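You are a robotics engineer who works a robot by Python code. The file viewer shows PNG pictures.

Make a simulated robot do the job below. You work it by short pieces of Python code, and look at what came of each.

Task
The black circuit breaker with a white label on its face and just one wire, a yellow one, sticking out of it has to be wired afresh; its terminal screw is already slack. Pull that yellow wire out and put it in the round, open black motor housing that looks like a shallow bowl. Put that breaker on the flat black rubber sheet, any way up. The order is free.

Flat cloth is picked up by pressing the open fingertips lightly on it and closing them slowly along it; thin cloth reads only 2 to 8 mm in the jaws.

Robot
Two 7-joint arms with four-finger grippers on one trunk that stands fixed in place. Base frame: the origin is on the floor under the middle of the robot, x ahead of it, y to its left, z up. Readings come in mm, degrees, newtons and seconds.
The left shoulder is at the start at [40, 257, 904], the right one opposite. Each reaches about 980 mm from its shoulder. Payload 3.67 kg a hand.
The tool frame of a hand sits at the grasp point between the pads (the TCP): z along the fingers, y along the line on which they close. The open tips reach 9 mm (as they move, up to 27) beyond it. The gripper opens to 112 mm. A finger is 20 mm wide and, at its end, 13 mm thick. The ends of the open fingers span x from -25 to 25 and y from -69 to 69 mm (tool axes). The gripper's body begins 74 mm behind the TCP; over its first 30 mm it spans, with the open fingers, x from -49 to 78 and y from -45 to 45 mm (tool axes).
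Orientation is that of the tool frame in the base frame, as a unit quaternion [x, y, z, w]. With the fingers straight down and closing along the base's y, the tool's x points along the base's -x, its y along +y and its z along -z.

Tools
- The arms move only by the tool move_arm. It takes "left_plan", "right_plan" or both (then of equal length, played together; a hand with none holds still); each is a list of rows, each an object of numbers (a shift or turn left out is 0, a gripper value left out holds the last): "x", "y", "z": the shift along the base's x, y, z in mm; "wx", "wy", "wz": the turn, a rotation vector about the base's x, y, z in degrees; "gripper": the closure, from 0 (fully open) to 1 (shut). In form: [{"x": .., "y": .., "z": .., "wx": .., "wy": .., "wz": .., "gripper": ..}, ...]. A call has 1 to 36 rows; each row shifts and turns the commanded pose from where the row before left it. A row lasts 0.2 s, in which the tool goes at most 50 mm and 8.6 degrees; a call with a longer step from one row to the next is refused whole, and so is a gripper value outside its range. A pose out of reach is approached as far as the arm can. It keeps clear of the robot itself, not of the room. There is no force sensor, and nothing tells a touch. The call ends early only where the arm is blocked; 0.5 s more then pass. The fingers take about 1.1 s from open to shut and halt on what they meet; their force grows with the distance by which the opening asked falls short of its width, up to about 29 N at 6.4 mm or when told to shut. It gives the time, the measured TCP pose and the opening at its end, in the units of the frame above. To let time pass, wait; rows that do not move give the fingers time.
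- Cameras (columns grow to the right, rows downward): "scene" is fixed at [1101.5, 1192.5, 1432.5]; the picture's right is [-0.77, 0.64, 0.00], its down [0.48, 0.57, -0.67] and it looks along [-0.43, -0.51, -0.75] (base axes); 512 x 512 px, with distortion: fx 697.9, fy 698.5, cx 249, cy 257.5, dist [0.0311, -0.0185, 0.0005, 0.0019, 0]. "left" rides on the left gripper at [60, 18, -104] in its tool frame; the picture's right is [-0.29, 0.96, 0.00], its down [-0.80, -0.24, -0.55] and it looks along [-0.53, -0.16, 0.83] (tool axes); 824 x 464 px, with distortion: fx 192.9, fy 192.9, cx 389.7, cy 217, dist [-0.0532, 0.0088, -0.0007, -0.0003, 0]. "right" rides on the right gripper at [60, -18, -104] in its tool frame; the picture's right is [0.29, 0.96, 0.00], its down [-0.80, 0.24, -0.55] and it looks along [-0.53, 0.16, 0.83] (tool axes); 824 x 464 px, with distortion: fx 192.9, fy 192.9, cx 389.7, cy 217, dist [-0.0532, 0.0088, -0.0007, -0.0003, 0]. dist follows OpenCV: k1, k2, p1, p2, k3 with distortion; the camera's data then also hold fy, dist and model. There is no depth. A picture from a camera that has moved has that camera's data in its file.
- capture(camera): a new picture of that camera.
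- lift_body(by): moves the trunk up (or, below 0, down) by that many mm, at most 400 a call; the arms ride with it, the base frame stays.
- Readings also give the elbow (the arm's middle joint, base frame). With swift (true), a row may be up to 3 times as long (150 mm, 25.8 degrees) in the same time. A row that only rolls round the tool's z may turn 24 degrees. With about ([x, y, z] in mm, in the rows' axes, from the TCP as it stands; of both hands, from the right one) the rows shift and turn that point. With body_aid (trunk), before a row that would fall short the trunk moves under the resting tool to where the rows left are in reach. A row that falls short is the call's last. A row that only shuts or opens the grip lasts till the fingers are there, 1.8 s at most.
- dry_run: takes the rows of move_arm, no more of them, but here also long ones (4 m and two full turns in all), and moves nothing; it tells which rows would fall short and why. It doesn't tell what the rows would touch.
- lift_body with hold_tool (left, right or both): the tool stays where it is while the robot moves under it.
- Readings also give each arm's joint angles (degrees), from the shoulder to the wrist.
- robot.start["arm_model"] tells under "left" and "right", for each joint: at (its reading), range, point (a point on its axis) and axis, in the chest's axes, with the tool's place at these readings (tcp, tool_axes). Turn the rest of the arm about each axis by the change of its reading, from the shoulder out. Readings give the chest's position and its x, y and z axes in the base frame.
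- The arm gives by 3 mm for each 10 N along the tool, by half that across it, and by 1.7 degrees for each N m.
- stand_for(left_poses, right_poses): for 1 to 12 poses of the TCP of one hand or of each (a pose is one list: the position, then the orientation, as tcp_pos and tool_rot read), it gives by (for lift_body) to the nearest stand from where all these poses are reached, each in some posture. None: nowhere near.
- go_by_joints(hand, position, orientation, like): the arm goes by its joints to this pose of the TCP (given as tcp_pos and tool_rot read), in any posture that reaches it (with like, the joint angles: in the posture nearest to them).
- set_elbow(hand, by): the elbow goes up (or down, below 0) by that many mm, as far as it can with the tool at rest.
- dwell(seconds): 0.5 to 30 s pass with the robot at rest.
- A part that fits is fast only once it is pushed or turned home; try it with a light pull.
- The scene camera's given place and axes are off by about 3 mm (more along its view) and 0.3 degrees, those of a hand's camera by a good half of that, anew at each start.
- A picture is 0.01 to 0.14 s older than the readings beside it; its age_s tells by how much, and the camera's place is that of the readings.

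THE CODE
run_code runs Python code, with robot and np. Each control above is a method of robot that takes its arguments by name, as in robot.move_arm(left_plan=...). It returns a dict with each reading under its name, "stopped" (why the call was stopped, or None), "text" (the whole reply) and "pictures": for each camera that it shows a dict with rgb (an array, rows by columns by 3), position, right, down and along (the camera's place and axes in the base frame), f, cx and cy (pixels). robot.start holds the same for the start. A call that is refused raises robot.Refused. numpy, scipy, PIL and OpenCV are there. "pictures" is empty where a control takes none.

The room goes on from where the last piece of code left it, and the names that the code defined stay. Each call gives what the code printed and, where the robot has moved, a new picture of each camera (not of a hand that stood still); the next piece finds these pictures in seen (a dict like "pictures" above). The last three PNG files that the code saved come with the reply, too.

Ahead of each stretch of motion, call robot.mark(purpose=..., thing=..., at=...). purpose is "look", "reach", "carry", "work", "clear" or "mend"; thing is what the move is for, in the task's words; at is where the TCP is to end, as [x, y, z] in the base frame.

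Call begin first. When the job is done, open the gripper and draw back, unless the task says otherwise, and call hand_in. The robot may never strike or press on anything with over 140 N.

Request:
begin()

```text
The code runs in /workdir/runs/start0.
clock: 0.0
left_tcp_pos: [420.3, 561.8, 712.3]
left_tool_rot: [0.0, 1.0, 0.0, -0.001]
left_gripper_width: 111.8
left_joint angles: [28.6, 107.3, -34.1, 109.9, 102.8, -80.8, 9.9]
left_elbow: [22.1, 598.9, 991.9]
right_tcp_pos: [503.0, 60.8, 631.3]
right_tool_rot: [0.0, 1.0, 0.0, -0.001]
right_gripper_width: 112.0
right_joint angles: [75.2, 15.7, -80.5, 94.1, -104.0, 96.1, -103.5]
right_elbow: [375.9, -321.4, 822.2]
trunk travel left (down, up): [-25.0, 489.0]
chest position: [3.3, 2.1, 902.3]
chest axes: [[1.0, -0.0002, -0.0038], [0.0002, 1.0, -0.0023], [0.0038, 0.0023, 1.0]]
at 0 s; pictures: scene, right, left
```

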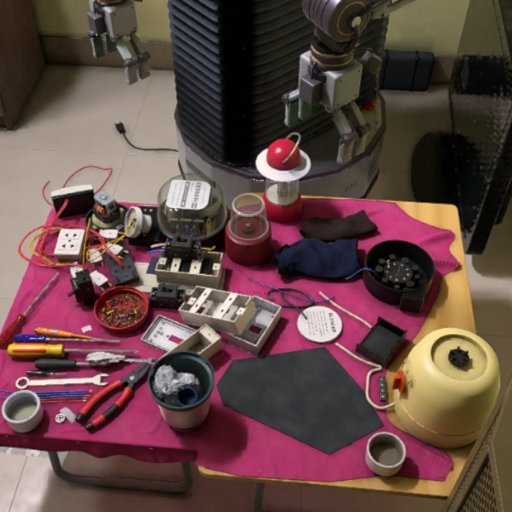

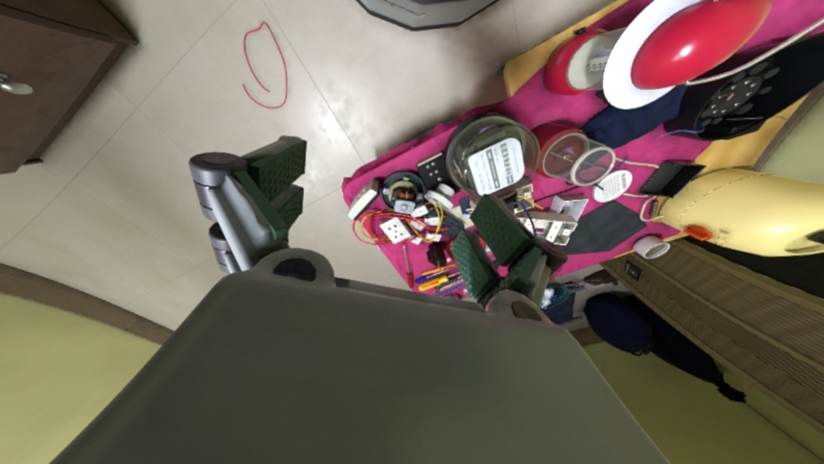

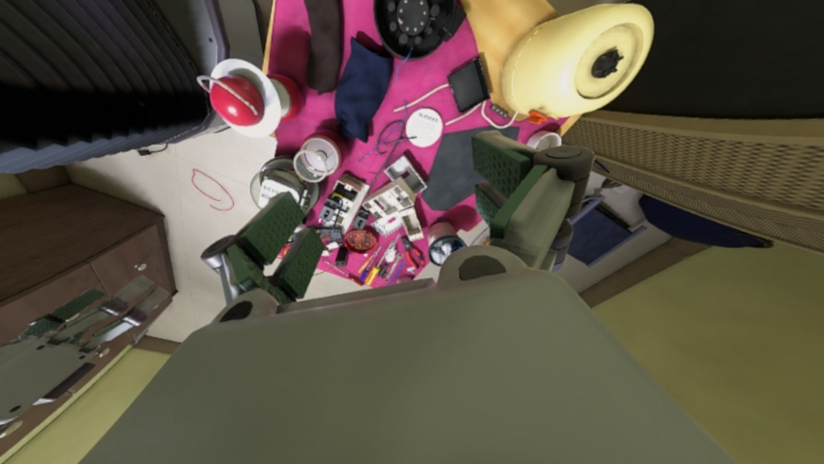

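```python
import numpy as np, cv2
from PIL import Image
print(robot.start.keys())
P=robot.start['pictures']
for k,v in P.items():
    print(k,{a:(b if a!='rgb' else b.shape) for a,b in v.items()})
print(robot.start['text'])
print(robot.start['arm_model'])
def crop(p,box,s,name):
    im=Image.fromarray(p['rgb']).crop(box)
    im=im.resize((int(im.width*s),int(im.height*s)),Image.LANCZOS); im.save(name)
crop(P['scene'],(0,150,260,410),4,'a.png')
crop(P['right'],(330,100,630,320),4,'b.png')
crop(P['left'],(240,100,500,300),4,'c.png')
```

```text
dict_keys(['stopped', 'text', 'clock', 'left_tcp_pos', 'left_tool_rot', 'left_gripper_width', 'left_joint angles', 'left_elbow', 'right_tcp_pos', 'right_tool_rot', 'right_gripper_width', 'right_joint angles', 'right_elbow', 'trunk travel left (down, up)', 'chest position', 'chest axes', 'pictures', 'arm_model'])
scene {'position': array([1101.5, 1192.5, 1432.5]), 'right': array([-0.7681,  0.6403,  0.    ]), 'down': array([ 0.4778,  0.5732, -0.6657]), 'along': array([-0.4263, -0.5113, -0.7462]), 'f': 697.9, 'cx': 249.0, 'cy': 257.5, 'fy': 698.5, 'dist': array([ 0.0311, -0.0185,  0.0005,  0.0019,  0.    ]), 'model': 'radial', 'age_s': 0.073, 'rgb': (512, 512, 3)}
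right {'position': array([442.7,  42.1, 735.4]), 'right': array([-2.880e-01,  9.577e-01, -2.000e-04]), 'down': array([0.798 , 0.24  , 0.5528]), 'along': array([ 0.5295,  0.159 , -0.8333]), 'f': 192.9, 'cx': 389.7, 'cy': 217.0, 'fy': 192.9, 'dist': array([-0.0532,  0.0088, -0.0007, -0.0003,  0.    ]), 'model': 'radial', 'age_s': 0.015, 'rgb': (464, 824, 3)}
left {'position': array([360.5, 580. , 815.2]), 'right': array([ 0.2892,  0.9572, -0.0021]), 'down': array([ 0.7978, -0.2398,  0.5531]), 'along': array([ 0.529 , -0.1616, -0.8331]), 'f': 192.9, 'cx': 389.7, 'cy': 217.0, 'fy': 192.9, 'dist': array([-0.0532,  0.0088, -0.0007, -0.0003,  0.    ]), 'model': 'radial', 'age_s': 0.019, 'rgb': (464, 824, 3)}
clock: 0.0
left_tcp_pos: [420.3, 561.8, 712.3]
left_tool_rot: [0.0, 1.0, 0.0, -0.001]
left_gripper_width: 111.8
left_joint angles: [28.6, 107.3, -34.1, 109.9, 102.8, -80.8, 9.9]
left_elbow: [22.1, 598.9, 991.9]
right_tcp_pos: [503.0, 60.8, 631.3]
right_tool_rot: [0.0, 1.0, 0.0, -0.001]
right_gripper_width: 112.0
right_joint angles: [75.2, 15.7, -80.5, 94.1, -104.0, 96.1, -103.5]
right_elbow: [375.9, -321.4, 822.2]
trunk travel left (down, up): [-25.0, 489.0]
chest position: [3.3, 2.1, 902.3]
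chest axes: [[1.0, -0.0002, -0.0038], [0.0002, 1.0, -0.0023], [0.0038, 0.0023, 1.0]]
{'left': {'at': [28.58, 107.26, -34.08, 109.94, 102.75, -80.76, 9.9], 'range': [[-66.0, 170.0], [-23.0, 147.0], [-147.0, 147.0], [2.0, 144.0], [-164.0, 164.0], [-115.0, 115.0], [-172.0, 172.0]], 'point': [[36.5, 179.0, 1.5], [36.5, 254.4, 1.7], [21.5, 355.1, 29.3], [18.1, 595.2, 91.6], [149.1, 604.5, 79.0], [413.5, 558.5, 36.9], [413.9, 558.7, -18.1]], 'axis': [[0.0, -1.0, -0.0023], [0.8763, -0.0011, 0.4817], [0.1429, -0.9544, -0.2622], [-0.11, 0.2479, -0.9625], [-0.9734, 0.1691, 0.1548], [-0.1719, -0.9851, -0.0048], [-0.0065, -0.0037, 1.0]], 'slides': [False, False, False, False, False, False, False], 'tcp': [415.0, 559.4, -184.6], 'tool_axes': [[-1.0, 0.0, -0.0065], [0.0, 1.0, 0.0037], [0.0065, 0.0037, -1.0]]}, 'right': {'at': [75.24, 15.67, -80.53, 94.08, -103.98, 96.13, -103.52], 'range': [[-66.0, 170.0], [-23.0, 147.0], [-147.0, 147.0], [2.0, 144.0], [-164.0, 164.0], [-115.0, 115.0], [-172.0, 172.0]], 'point': [[36.5, -183.2, 0.6], [36.5, -258.7, 0.5], [134.8, -287.1, -25.1], [373.8, -322.7, -81.7], [434.2, -205.6, -75.0], [497.3, 56.9, -44.7], [497.6, 57.1, -99.7]], 'axis': [[0.0, -1.0, -0.0023], [-0.251, 0.0023, -0.968], [0.932, -0.2695, -0.2423], [0.2046, -0.1606, 0.9656], [0.2321, 0.9663, 0.1116], [-0.9722, 0.2341, -0.0053], [0.0063, 0.0034, -1.0]], 'slides': [False, False, False, False, False, False, False], 'tcp': [498.7, 57.6, -266.2], 'tool_axes': [[-1.0, 0.0003, -0.0063], [0.0003, 1.0, 0.0034], [0.0063, 0.0034, -1.0]]}}
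at 0 s; pictures: a.png, b.png, c.png
```

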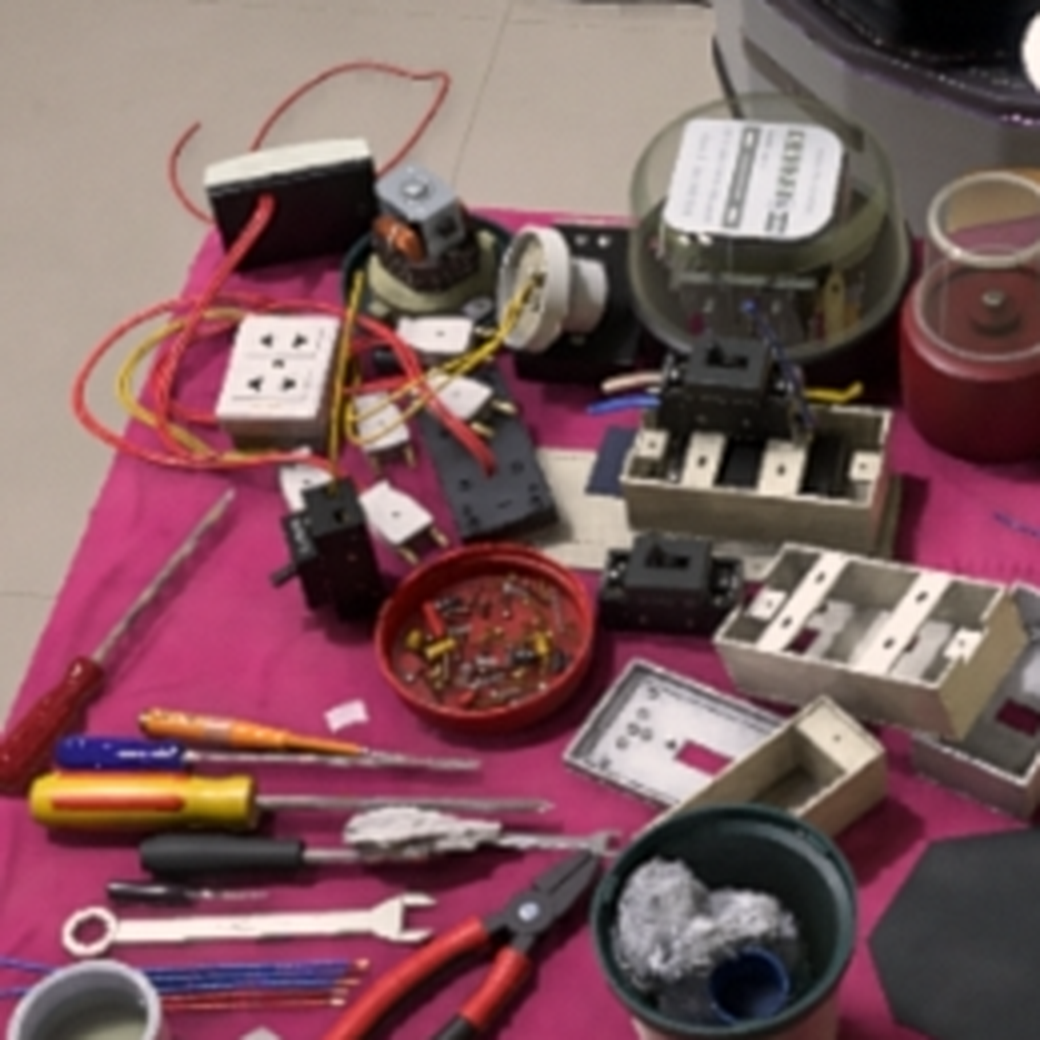

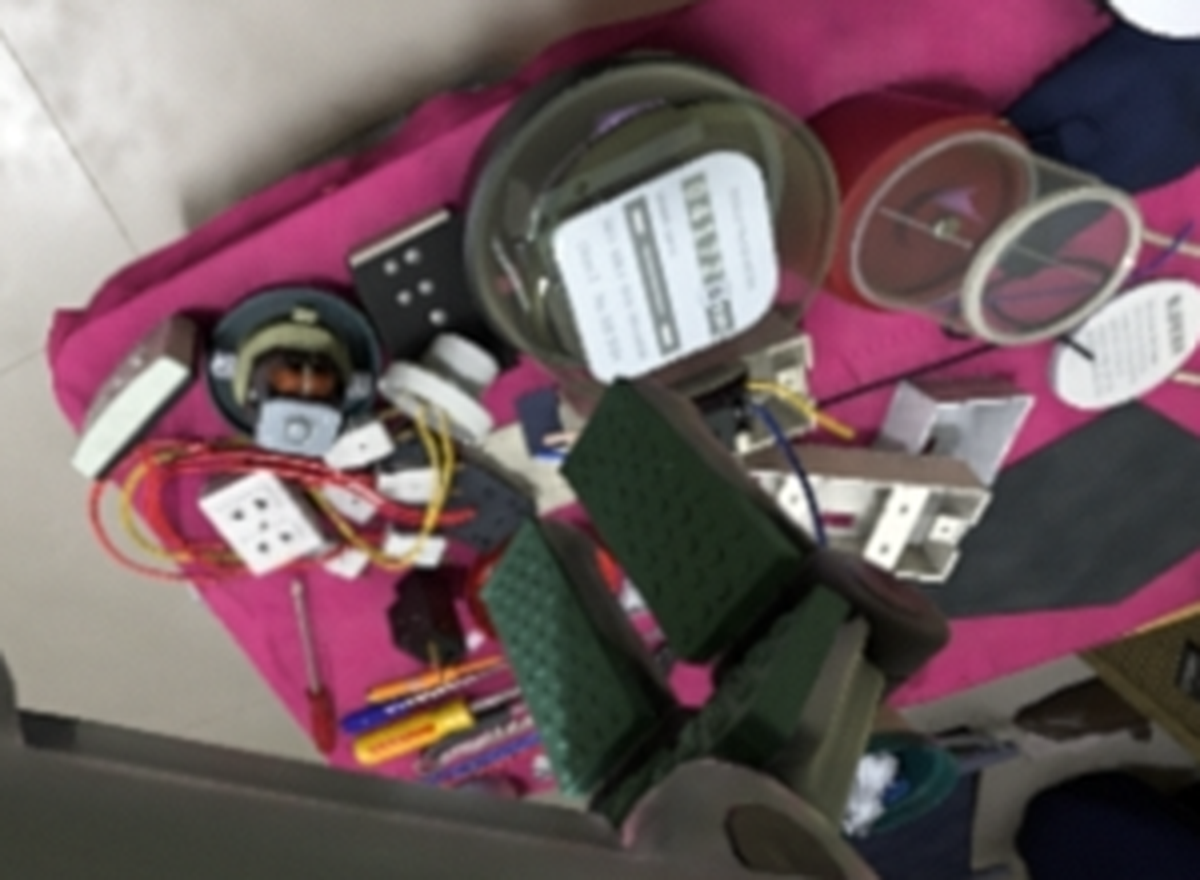

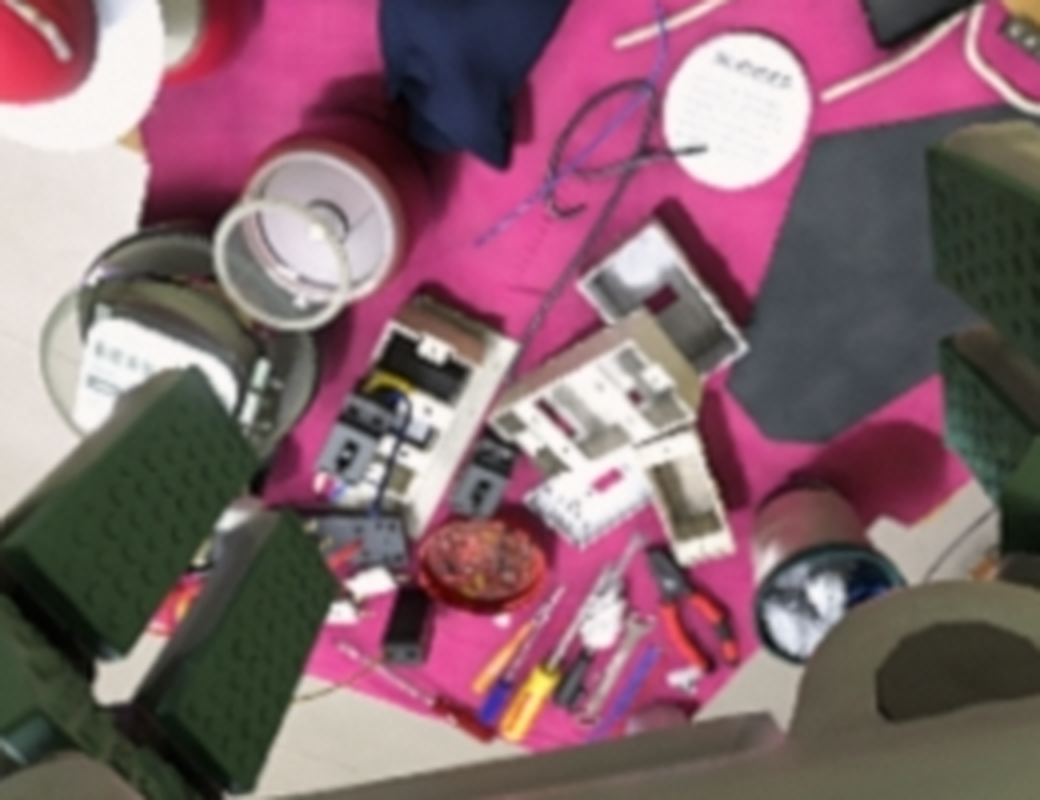

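```python
def K(p): return np.array([[p['f'],0,p['cx']],[0,p.get('fy',p['f']),p['cy']],[0,0,1.]])
def Rm(p): return np.array([p['right'],p['down'],p['along']])
def ray(p,u,v):
    n=cv2.undistortPointsIter(np.array([[[u,v]]],float),K(p),np.array(p['dist']),None,None,(3,100,1e-9))[0,0]
    d=Rm(p).T@np.array([n[0],n[1],1]); return np.array(p['position'],float),d/np.linalg.norm(d)
def proj(p,X):
    X=np.atleast_2d(np.array(X,float)); c=(X-p['position'])@Rm(p).T
    return cv2.projectPoints(c,np.zeros(3),np.zeros(3),K(p),np.array(p['dist']))[0][:,0]
def onz(p,u,v,z):
    o,d=ray(p,u,v); return o+d*(z-o[2])/d[2]
def tri(*obs):
    A=np.zeros((3,3));b=np.zeros(3);rs=[ray(*o) for o in obs]
    for o,d in rs:
        M=np.eye(3)-np.outer(d,d);A+=M;b+=M@o
    X=np.linalg.solve(A,b)
    return X.round(1),[round(float(np.linalg.norm(np.cross(X-o,d))),1) for o,d in rs]
from PIL import ImageDraw
def crop(p,box,s,name,grid=10,gam=1.0,pts=None):
    a=p['rgb']
    if gam!=1: a=(255*(a/255.)**gam).astype(np.uint8)
    im=Image.fromarray(a).crop(box)
    im=im.resize((int(im.width*s),int(im.height*s)),Image.BICUBIC)
    d=ImageDraw.Draw(im)
    if grid:
        for x in range((box[0]//grid+1)*grid,box[2],grid):
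            X=(x-box[0]+.5)*s; d.line([(X,0),(X,8)],fill=(0,255,255)); d.text((X+2,8),str(x),fill=(0,255,255))
        for y in range((box[1]//grid+1)*grid,box[3],grid):
            Y=(y-box[1]+.5)*s; d.line([(0,Y),(8,Y)],fill=(0,255,255)); d.text((10,Y-5),str(y),fill=(0,255,255))
    if pts is not None:
        for u,v in pts:
            X=(u-box[0]+.5)*s;Y=(v-box[1]+.5)*s; d.ellipse([X-3,Y-3,X+3,Y+3],outline=(0,255,0))
    im.save(name)
S0=P['scene'];R0=P['right'];L0=P['left']
crop(S0,(50,205,150,315),9,'a.png',gam=0.7)
crop(R0,(400,215,480,295),12,'b.png',gam=0.7)
crop(L0,(295,220,385,300),11,'c.png',gam=0.7)
```

```text
at 0 s; pictures: a.png, b.png, c.png
```

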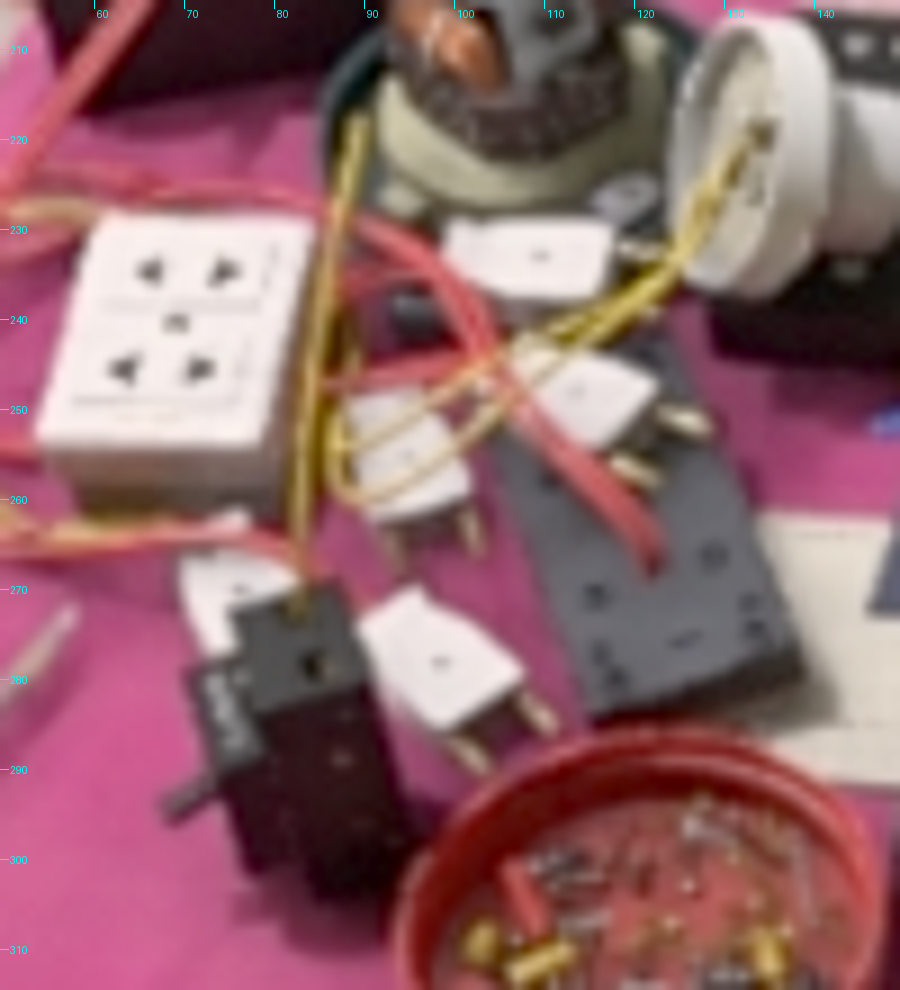

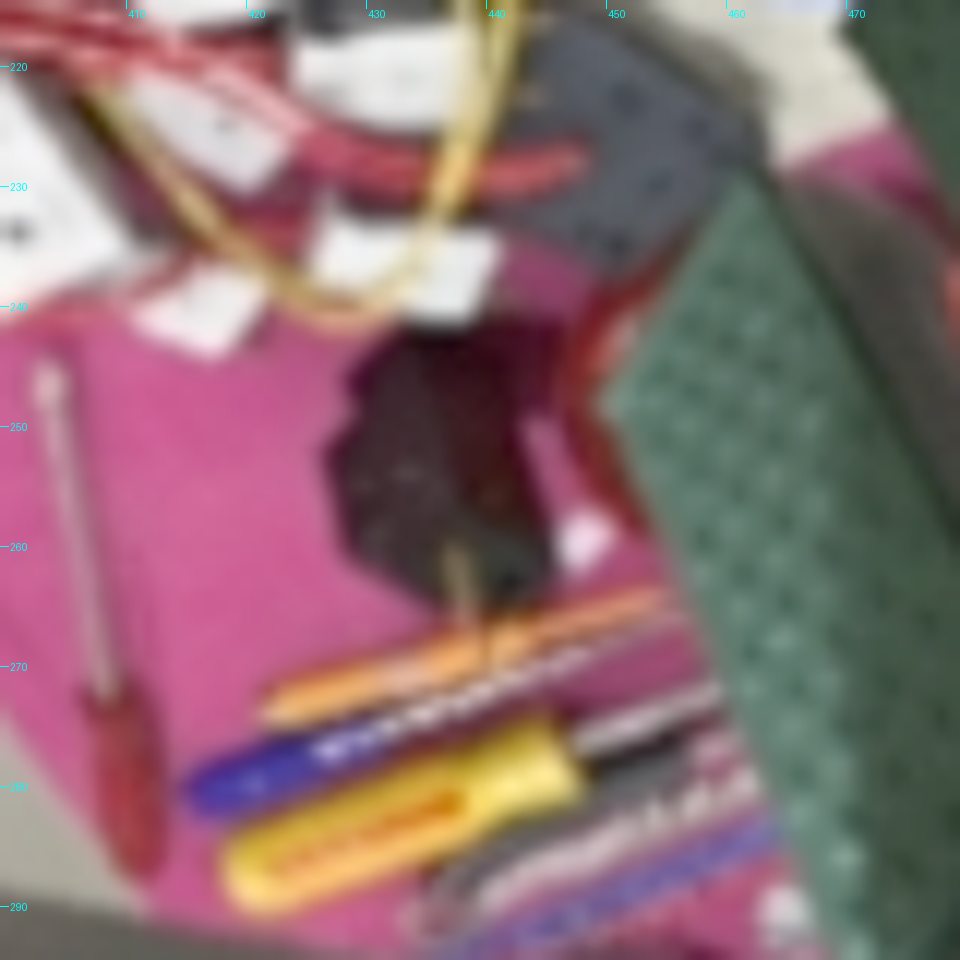

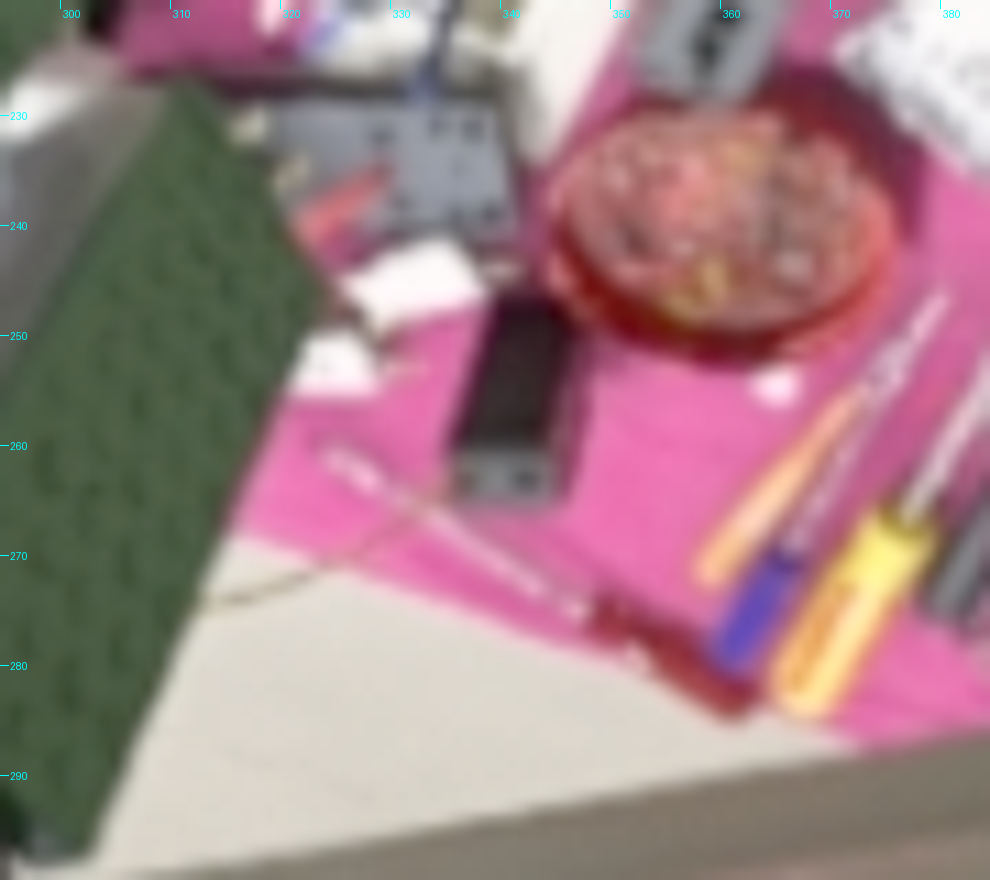

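```python
print('entry',tri((S0,82.8,272.5),(R0,437,260),(L0,336.5,263)))
print('hole2',tri((S0,84.2,278.2),(L0,342.3,263)))
print('paper',tri((S0,86.6,328.3),(R0,448,259.5),(L0,365,254.5)))
print('screwdriver tip',tri((S0,57.5,272.5),(R0,403.5,245),(L0,324,260.5)))
crop(S0,(200,190,512,502),3.2,'a.png',grid=20,gam=0.7)
crop(L0,(340,0,600,230),4,'b.png',grid=20,gam=0.6)
crop(S0,(130,210,260,330),8,'c.png',gam=0.7)
```

```text
entry (array([772.5, 273.6, 366. ]), [4.2, 2.3, 4.8])
hole2 (array([778.8, 287.8, 362.5]), [2.3, 2.3])
paper (array([822. , 349. , 298.9]), [3.7, 2.3, 4.8])
screwdriver tip (array([797.6, 191.5, 307.8]), [2.5, 0.3, 2.4])
at 0 s; pictures: a.png, b.png, c.png
```

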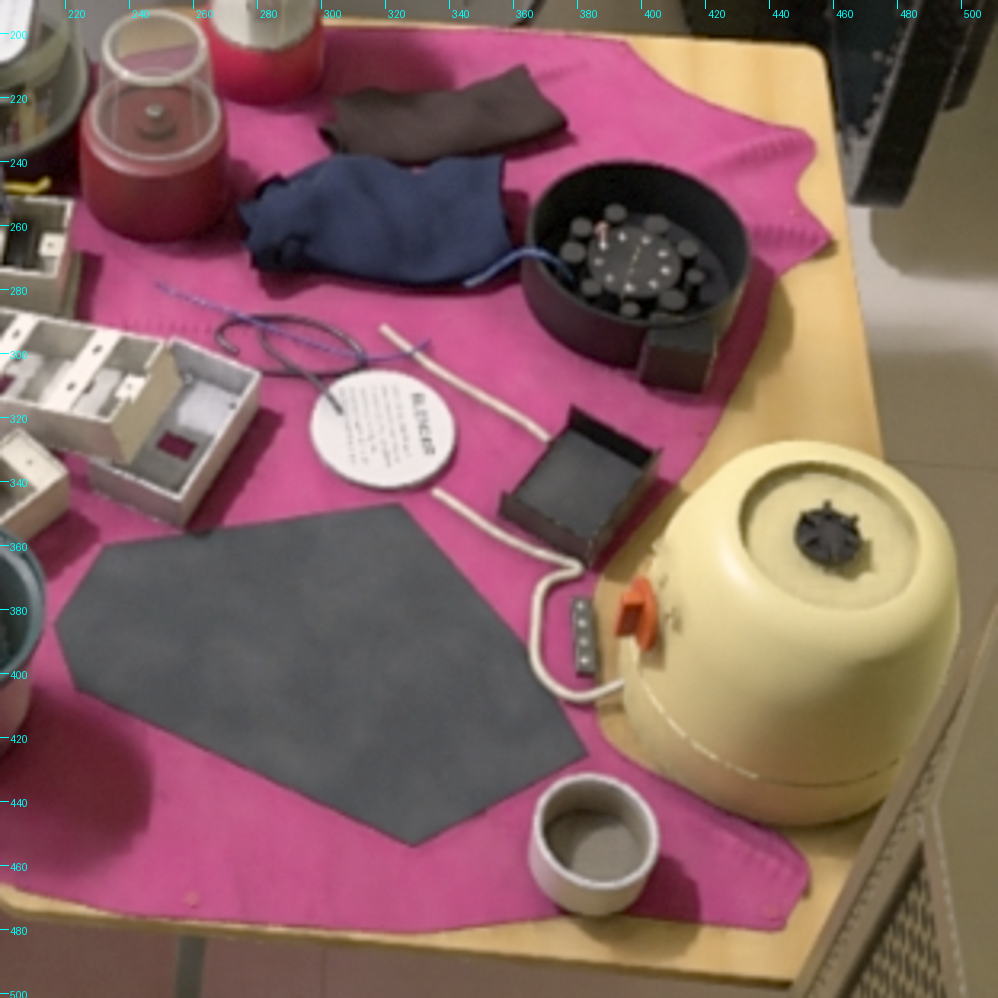

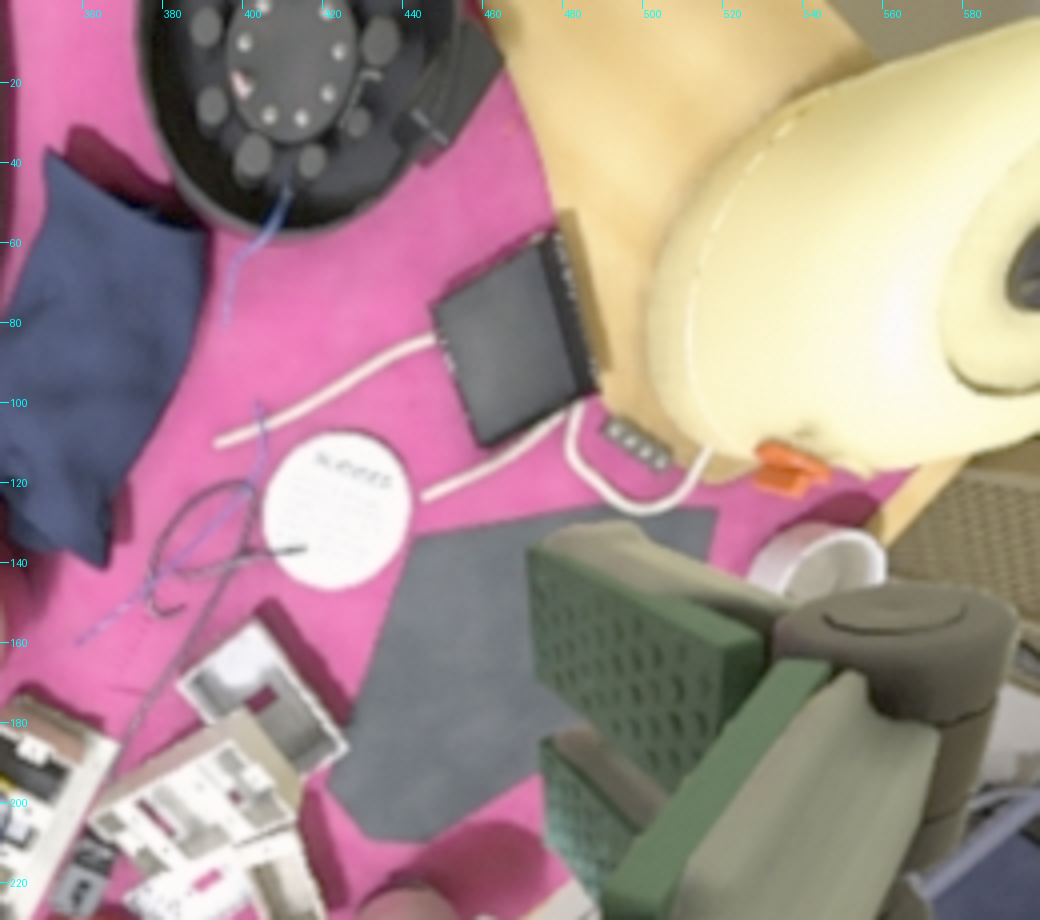

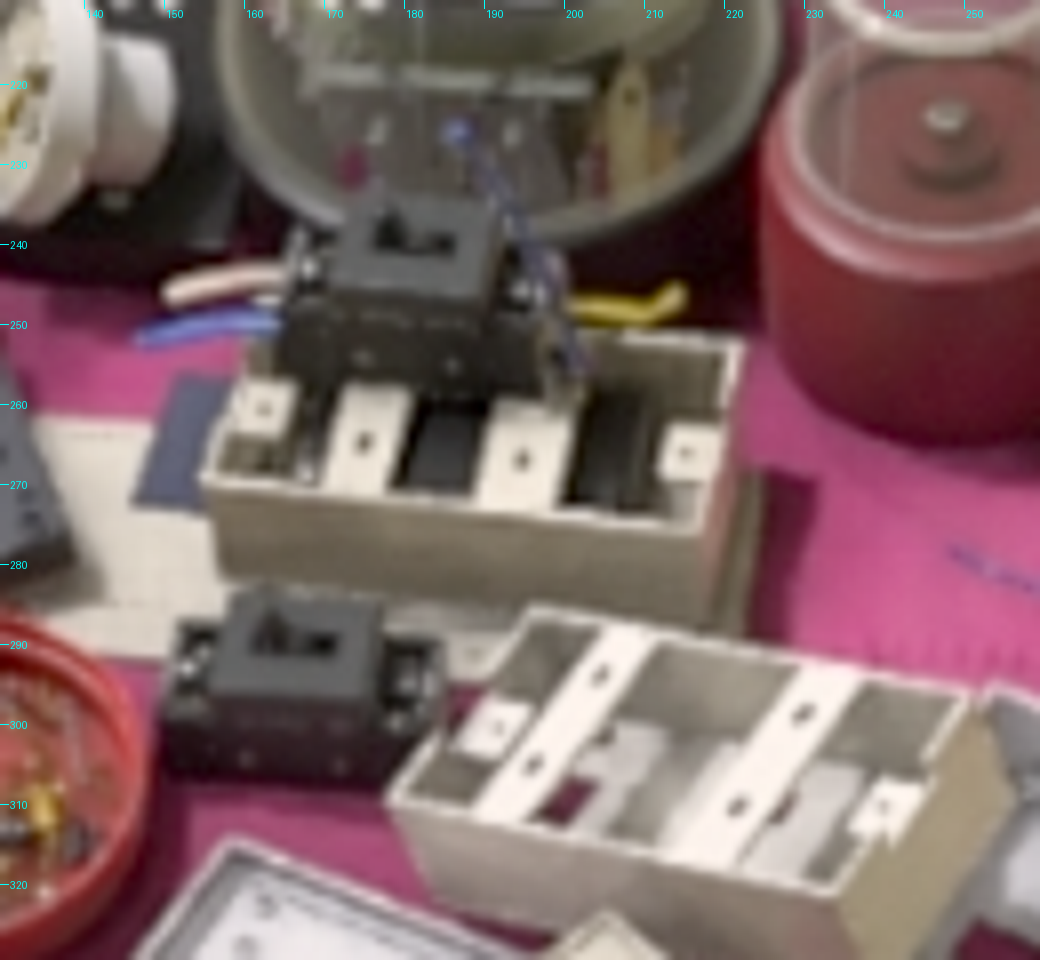

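```python
np.set_printoptions(suppress=True,precision=1,linewidth=150)
for uv in [(75,272.5),(87,269),(91,280),(78,283.5)]: print('top',onz(S0,*uv,365))
for uv in [(84,304),(95,300),(77,301)]: print('bottom',onz(S0,*uv,300))
# wire: intersect left rays with scene polyline
sw=np.array([(82.8,272.5),(82.7,265),(83.3,255),(84.6,245),(86.2,235),(88,226),(89.6,217.5)])
t=np.linspace(0,6,121); swi=np.c_[np.interp(t,range(7),sw[:,0]),np.interp(t,range(7),sw[:,1])]
for uv in [(336.5,263),(332,266.5),(327,270),(320,273),(313,274.5)]:
    r=[tri((S0,*s),(L0,*uv)) for s in swi]; e=[abs(x[1][0]-2.3) for x in r]; i=int(np.argmin([x[1][0] for x in r])); print('wire',uv,swi[i],r[i])
print('sheet corners')
print(tri((S0,324.5,347),(L0,442.5,133.5)),tri((S0,383,425),(L0,519,126.5)),tri((S0,232,360),(L0,421.5,197.5)))
for uv in [(324.5,347),(383,425),(329,454),(223,404),(217,385),(232,360)]: print(onz(S0,*uv,300))
print('hub',tri((S0,398,271),(L0,413,15)))
print('blue wire rim',tri((S0,363,269),(L0,407.5,57)))
for z in (340,350): print([onz(S0,*uv,z) for uv in [(364,266),(433,270),(398,240),(398,293)]])
print('lantern top',tri((S0,284,146),(L0,232,98)), tri((S0,284,146),(R0,702,30)))
print('jar top',tri((S0,248,206),(L0,311,166),(R0,593,165.5)))
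print('meter',tri((S0,189,194),(R0,496.5,165)))
```

```text
top [786.1 268.  365. ]
top [762.8 275.4 365. ]
top [771.8 305.6 365. ]
top [796.3 296.9 365. ]
bottom [796.3 297.8 300. ]
bottom [773.5 303.2 300. ]
bottom [803.3 281.8 300. ]
wire (336.5, 263) [ 82.7 268. ] (array([769.2, 270.5, 368.6]), [0.1, 0.1])
wire (332, 266.5) [ 83.2 257. ] (array([760.1, 264.3, 390.2]), [0.2, 0.2])
wire (327, 270) [ 84.6 245. ] (array([748.8, 258.8, 413. ]), [0.1, 0.1])
wire (320, 273) [ 87.  230.9] (array([733.4, 250. , 435.6]), [0.1, 0.1])
wire (313, 274.5) [ 89.1 220.1] (array([719.7, 239.6, 449.6]), [0.2, 0.2])
sheet corners
(array([486.2, 683.7, 288.8]), [1.8, 1.8]) (array([523.1, 874.4, 291.1]), [0.5, 0.5]) (array([648.1, 594.1, 296.8]), [2.4, 2.4])
[491.1 690.1 300. ]
[527.3 877.2 300. ]
[640.2 855.5 300. ]
[720.9 661.6 300. ]
[704.7 623.1 300. ]
[648.5 598.1 300. ]
hub (array([251.7, 658.2, 319.8]), [1.5, 1.5])
blue wire rim (array([318.1, 625.3, 346.7]), [4.6, 4.6])
[array([309.5, 614.6, 340. ]), array([208.6, 712.8, 340. ]), array([200.3, 609.5, 340. ]), array([309.2, 708. , 340. ])]
[array([316.7, 619.8, 350. ]), array([216.7, 717.1, 350. ]), array([208.5, 614.9, 350. ]), array([316.5, 712.4, 350. ])]
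lantern top (array([293.5, 341.9, 476.2]), [1.7, 1.7]) (array([291.9, 337.3, 472.8]), [1.2, 1.2])
jar top (array([438. , 392.9, 433.7]), [4.4, 4.4, 2.0])
meter (array([492.9, 259.4, 398.1]), [0.4, 0.4])
at 0 s; pictures: none, as the robot has not moved
```

```python
from scipy.spatial.transform import Rotation as Rot
from scipy.optimize import least_squares
AM=robot.start['arm_model']
state=dict(robot.start)
CH=np.array(robot.start['chest position']); CA=np.array(robot.start['chest axes']).T
def fk(h,q,ch=None):
    m=AM[h]; T=np.eye(4); pts=[]
    for i in range(7):
        p=np.array(m['point'][i]);a=np.array(m['axis'][i]);a=a/np.linalg.norm(a)
        pts.append(T[:3,:3]@p+T[:3,3])
        R=Rot.from_rotvec(a*np.radians(q[i]-m['at'][i])).as_matrix()
        Ti=np.eye(4);Ti[:3,:3]=R;Ti[:3,3]=p-R@p; T=T@Ti
    c=CH if ch is None else ch
    pos=T[:3,:3]@np.array(m['tcp'])+T[:3,3]; R=T[:3,:3]@np.array(m['tool_axes']).T
    return c+CA@pos, CA@R, np.array([c+CA@p for p in pts])
def ik(h,pos,R,q0,ch=None):
    lo,hi=np.array(AM[h]['range']).T
    def f(q):
        p,Rr,_=fk(h,q,ch)
        return np.r_[p-pos,200*Rot.from_matrix(Rr@R.T).as_rotvec(),0.02*(q-q0)]
    s=least_squares(f,np.clip(q0,lo+2.1,hi-2.1),bounds=(lo+2,hi-2))
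    return s.x,np.linalg.norm(s.fun[:3]),np.linalg.norm(s.fun[3:6])/200*57.3
def toolR(az,tilt,roll=0):
    R0_=np.array([[-1,0,0],[0,1,0],[0,0,-1.]]).T
    return Rot.from_euler('z',az,degrees=True).as_matrix()@Rot.from_euler('y',-tilt,degrees=True).as_matrix()@R0_@Rot.from_euler('z',roll,degrees=True).as_matrix()
def quat(R): return Rot.from_matrix(R).as_quat().tolist()
qL=np.array(robot.start['left_joint angles']);qR=np.array(robot.start['right_joint angles'])
print(fk('left',qL)[0],fk('right',qR)[0])
for tilt in (20,25,30,35,40,45,50,60):
    R=toolR(-20,tilt); pos=np.array([775,288,355.])
    print(tilt,ik('left',pos,R,qL),robot.stand_for(left_poses=[list(pos)+quat(R)])['text'])
print(robot.stand_for(right_poses=[[258,662,370]+quat(toolR(75,60))])['text'])
print(robot.stand_for(right_poses=[[770,280,380]+quat(toolR(36,55))])['text'])
crop(S0,(60,260,160,340),10,'a.png',gam=0.5)
im=P['scene']; crop(S0,(270,20,400,170),6,'b.png',gam=0.8); crop(S0,(70,0,170,100),8,'c.png',gam=0.8)
```

```text
[417.5 561.4 715.1] [501.   58.9 634. ]
20 (array([ 57.3,  16. , -64. ,  24.1,  68.7, -48.4, -17. ]), np.float64(0.07234324902153562), np.float64(0.014959034689920369)) by: None
25 (array([ 53.5,  21.2, -62.6,  34. ,  66.5, -44.4, -13.2]), np.float64(0.03838371676716099), np.float64(0.006187494885032751)) by: None
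30 (array([ 50.4,  24.4, -61.1,  40. ,  65.1, -39.7, -11.6]), np.float64(0.028649979226878026), np.float64(0.0032313355860562475)) by: None
35 (array([ 47.5,  26.6, -59.4,  44.1,  64.3, -34.6, -11.2]), np.float64(0.023867449388349633), np.float64(0.0015253597862394067)) by: None
40 (array([ 44.7,  28.1, -57.7,  46.9,  64.2, -29.2, -11.9]), np.float64(0.021159899753217366), np.float64(0.0007503052824670798)) by: 0.0
45 (array([ 42.1,  29. , -55.9,  48.5,  65.4, -23.7, -14.2]), np.float64(0.01977447853087777), np.float64(0.0012509226264372367)) by: 0.0
50 (array([ 39.8,  29.3, -54.3,  49.2,  69.2, -18.1, -19.3]), np.float64(0.02011606423736063), np.float64(0.0021317161528332336)) by: 0.0
60 (array([ 32.3,  25.2, -39.8,  47.8,  92.3, -12.6, -55.3]), np.float64(0.04004990292017895), np.float64(0.014812767959534547)) by: 0.0
by: None
by: None
at 0 s; pictures: scene, a.png, b.png, c.png
```

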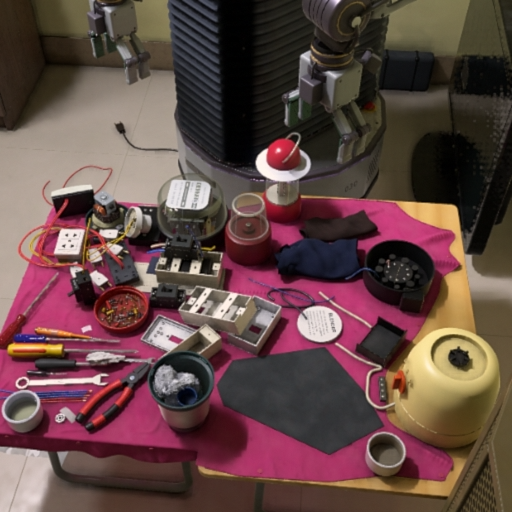

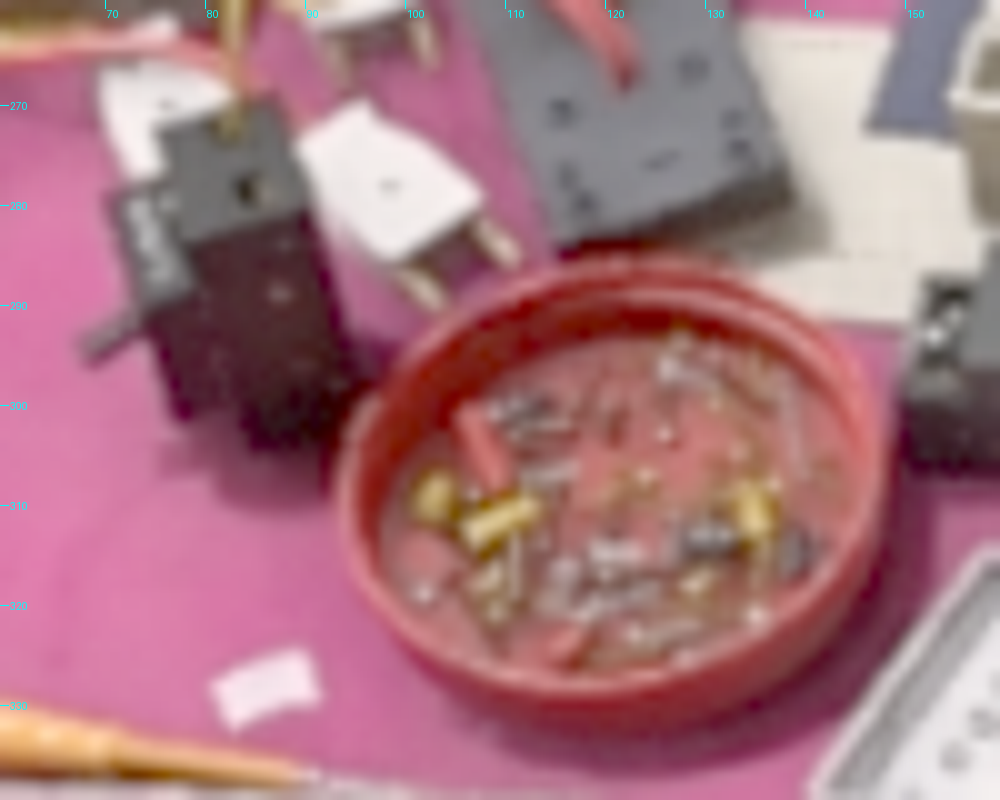

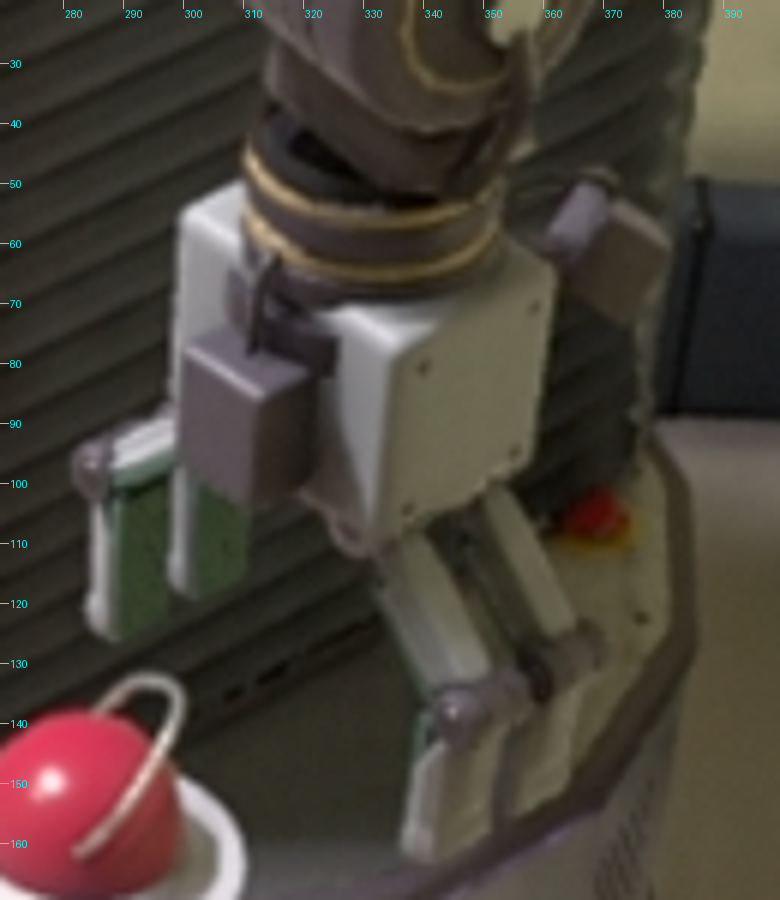

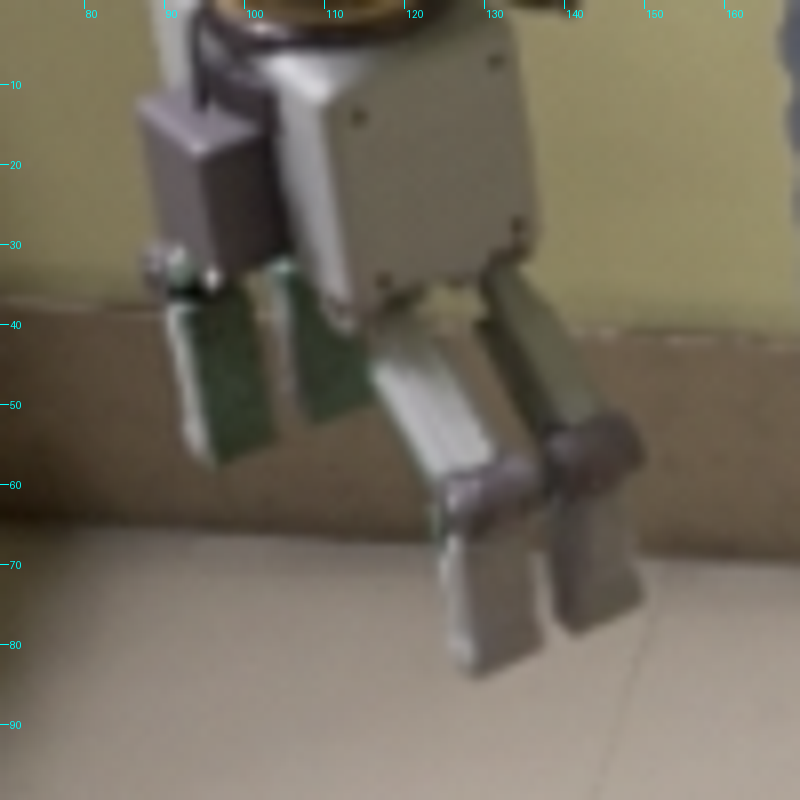

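```python
crop(L0,(290,170,370,250),12,'a.png',gam=0.8)
crop(R0,(400,170,560,260),6.5,'b.png',gam=0.8)
print('blue tip',tri((S0,186.5,226),(L0,333.3,228)))
print('red entry',tri((S0,122,268),(R0,448,227.7),(L0,329.5,235.5)))
print('lamp holder top',tri((S0,134,219),(R0,434,201.5)))
print('motor top',tri((S0,104,197),(R0,404,207.5)))
print('socket',tri((S0,69,240),(R0,395.5,231.5)))
print('dish', tri((S0,121,308),(L0,360.5,240)))
for z in (315,320,325): print([onz(S0,*uv,z) for uv in [(93.5,308),(148,304),(124,285.5),(118,329)]])
def toolpts(h,p,rd,uvs,axis,val):
    R=Rot.from_quat(rd[h+'_tool_rot']).as_matrix();t=np.array(rd[h+'_tcp_pos'])
    out=[]
    for uv in uvs:
        o,d=ray(p,*uv);o=R.T@(o-t);d=R.T@d;out.append(o+d*(val-o[axis])/d[axis])
    return np.array(out)
print(toolpts('left',L0,robot.start,[(472,137),(474,167),(527,162),(519,187),(475,185),(477,210)],1,56))
print(toolpts('left',L0,robot.start,[(288,193),(305,216),(236,238),(266,263),(310,227),(324,246),(272,277),(296,298)],1,-56))
```

```text
blue tip (array([581.9, 375.1, 451.3]), [2.3, 2.3])
red entry (array([689.4, 277.9, 322.3]), [4.3, 3.6, 5.6])
lamp holder top (array([610.5, 202.1, 353.6]), [6.4, 6.4])
motor top (array([633. , 132.6, 382.6]), [2.1, 2.1])
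socket (array([739. , 147.9, 330.2]), [1.0, 1.0])
dish (array([745.6, 358.1, 305.7]), [1.0, 1.0])
[array([790.9, 330.7, 315. ]), array([700.9, 392.6, 315. ]), array([711.7, 320.6, 315. ]), array([781.3, 406.3, 315. ])]
[array([792.3, 334.6, 320. ]), array([702.7, 396.2, 320. ]), array([713.4, 324.5, 320. ]), array([782.7, 409.9, 320. ])]
[array([793.7, 338.4, 325. ]), array([704.5, 399.8, 325. ]), array([715.2, 328.4, 325. ]), array([784.2, 413.4, 325. ])]
[[ 26.   56.   10.6]
 [  7.8  56.   10.9]
 [ 28.5  56.  -41.2]
 [ 17.4  56.  -37.6]
 [ -4.8  56.   11.2]
 [-24.   56.   10.3]]
[[ 28.2 -56.    1.1]
 [  9.5 -56.    3.1]
 [ 30.9 -56.  -44.4]
 [ 13.2 -56.  -42. ]
 [  1.5 -56.    1.1]
 [-17.8 -56.    2.6]
 [  6.4 -56.  -44.8]
 [-13.2 -56.  -43.3]]
at 0 s; pictures: a.png, b.png
```

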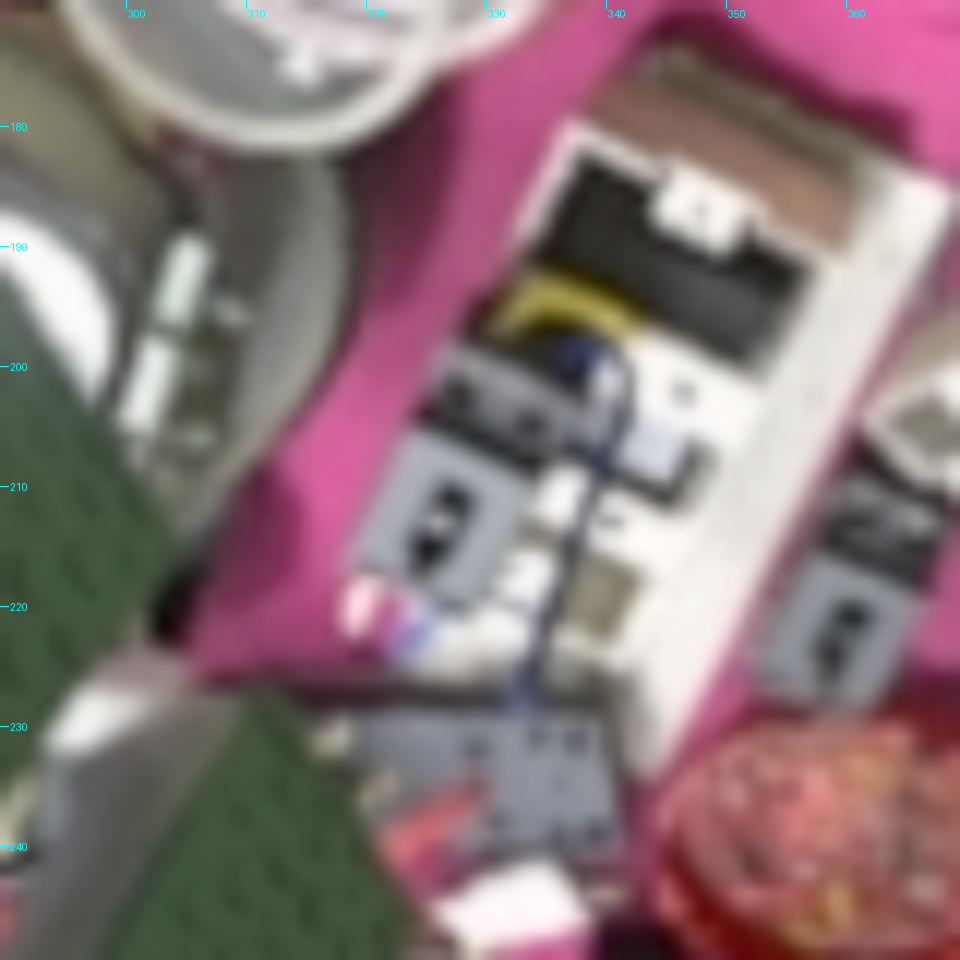

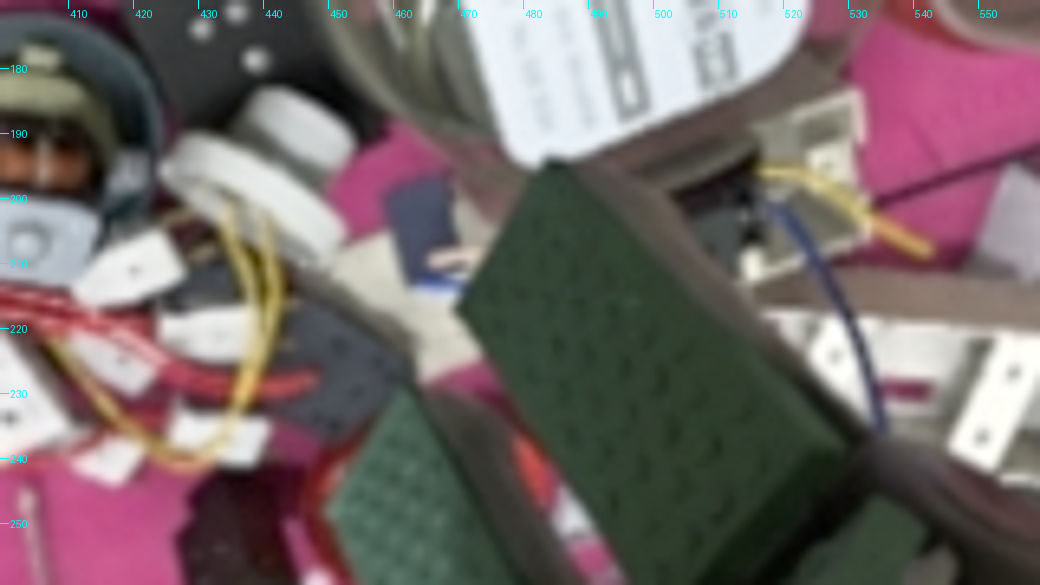

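```python
from scipy.spatial.transform import Slerp
def pose(h): return np.array(state[h+'_tcp_pos'],float),Rot.from_quat(state[h+'_tool_rot']).as_matrix()
def path(h,wps,v=40,w=7.5,n=None,ease=True,blend=25,start=None):
    """wps: list of (pos,R,grip or None); flowing path, eased, cut into rows"""
    p0,R0_=pose(h) if start is None else start
    ps=[p0]+[np.array(x[0],float) for x in wps]; Rs=Rot.from_matrix([R0_]+[x[1] for x in wps])
    seg=[max(np.linalg.norm(ps[i+1]-ps[i])/v,np.degrees((Rs[i+1]*Rs[i].inv()).magnitude())/w,1e-3) for i in range(len(wps))]
    T=np.r_[0,np.cumsum(seg)]; sl=Slerp(T,Rs)
    if n is None: n=int(np.ceil(T[-1]+(2 if ease else 0)))
    wt=np.ones(n)
    if ease and n>=5: wt[0]=wt[-1]=.3; wt[1]=wt[-2]=.7
    elif ease and n>=3: wt[0]=wt[-1]=.5
    s=np.r_[0,np.cumsum(wt)]/wt.sum()*T[-1]; s[-1]=T[-1]
    def P_(t):
        b=min(blend/v,t,T[-1]-t); tt=np.linspace(t-b,t+b,9)
        return np.array([np.interp(tt,T,[p[k] for p in ps]).mean() for k in range(3)])
    rows=[]
    for i in range(n):
        d=P_(s[i+1])-P_(s[i]); r=np.degrees((sl([s[i+1]])[0]*sl([s[i]])[0].inv()).as_rotvec())
        row=dict(x=d[0],y=d[1],z=d[2],wx=r[0],wy=r[1],wz=r[2])
        k=min(max(int(np.searchsorted(T,s[i+1]-1e-9))-1,0),len(wps)-1)
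        if len(wps[k])>2 and wps[k][2] is not None: row['gripper']=wps[k][2]
        rows.append({a:round(float(b),3) for a,b in row.items()})
    return rows
def upd(r):
    state.update({k:v for k,v in r.items() if k!='pictures'}); return r
def show():
    for h in ('left','right'):
        print(h,state[h+'_tcp_pos'],state[h+'_tool_rot'],state[h+'_gripper_width'],state[h+'_joint angles'],state[h+'_elbow'])
    print('stopped',state['stopped'],'clock',state['clock'],state['chest position'])
def go(left=None,right=None):
    kw={}
    if left: kw['left_plan']=left
    if right: kw['right_plan']=right
    r=upd(robot.move_arm(**kw)); show(); return r
rows=path('left',[((700,315,492),toolR(-20,38))])
print(len(rows))
for tl in (30,35,40,45):
    rows2=path('left',[((700,315,492),toolR(-20,38)),((770,289,358),toolR(-20,tl))])
    print(tl,robot.dry_run(left_plan=rows2)['text'])
```

```text
13
30 every row is in reach
35 every row is in reach
40 every row is in reach
45 every row is in reach
at 0 s; pictures: scene
```

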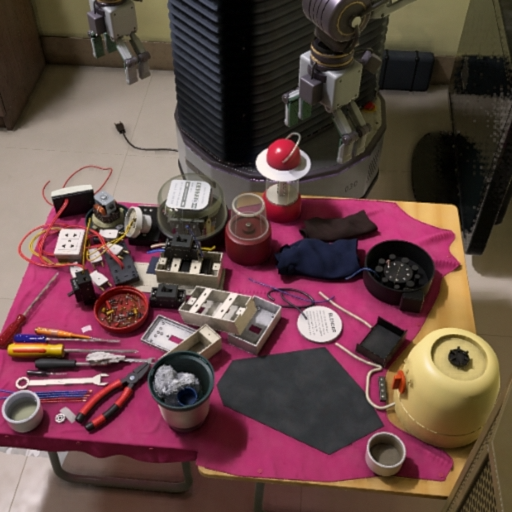

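```python
robot.mark(purpose='reach',thing='black circuit breaker with the yellow wire',at=[700,315,492])
r=go(left=rows)
L1=r['pictures']['left']; S1=r['pictures']['scene']; RD1=dict(state)
print(r['pictures'].keys(), L1['age_s'])
crop(L1,(270,100,470,280),5,'a.png',gam=0.7)
```

```text
left [698.9, 315.3, 495.0] [0.162, 0.932, -0.056, 0.321] 111.8 [31.6, 47.3, -40.1, 88.1, 50.9, -50.7, 6.0] [193.1, 500.7, 698.8]
right [503.1, 60.6, 631.3] [0.0, 1.0, 0.0, -0.001] 112.0 [75.3, 15.6, -80.6, 94.1, -103.9, 96.2, -103.4] [375.4, -318.7, 821.3]
stopped None clock 3.6 [2.7, 1.1, 903.2]
Traceback (most recent call last):
  File "code8", line 4, in <module>
    L1=r['pictures']['left']; S1=r['pictures']['scene']; RD1=dict(state)
       ~~~~~~~~~~~~~^^^^^^^^
KeyError: 'left'
at 4 s; pictures: scene, left
```

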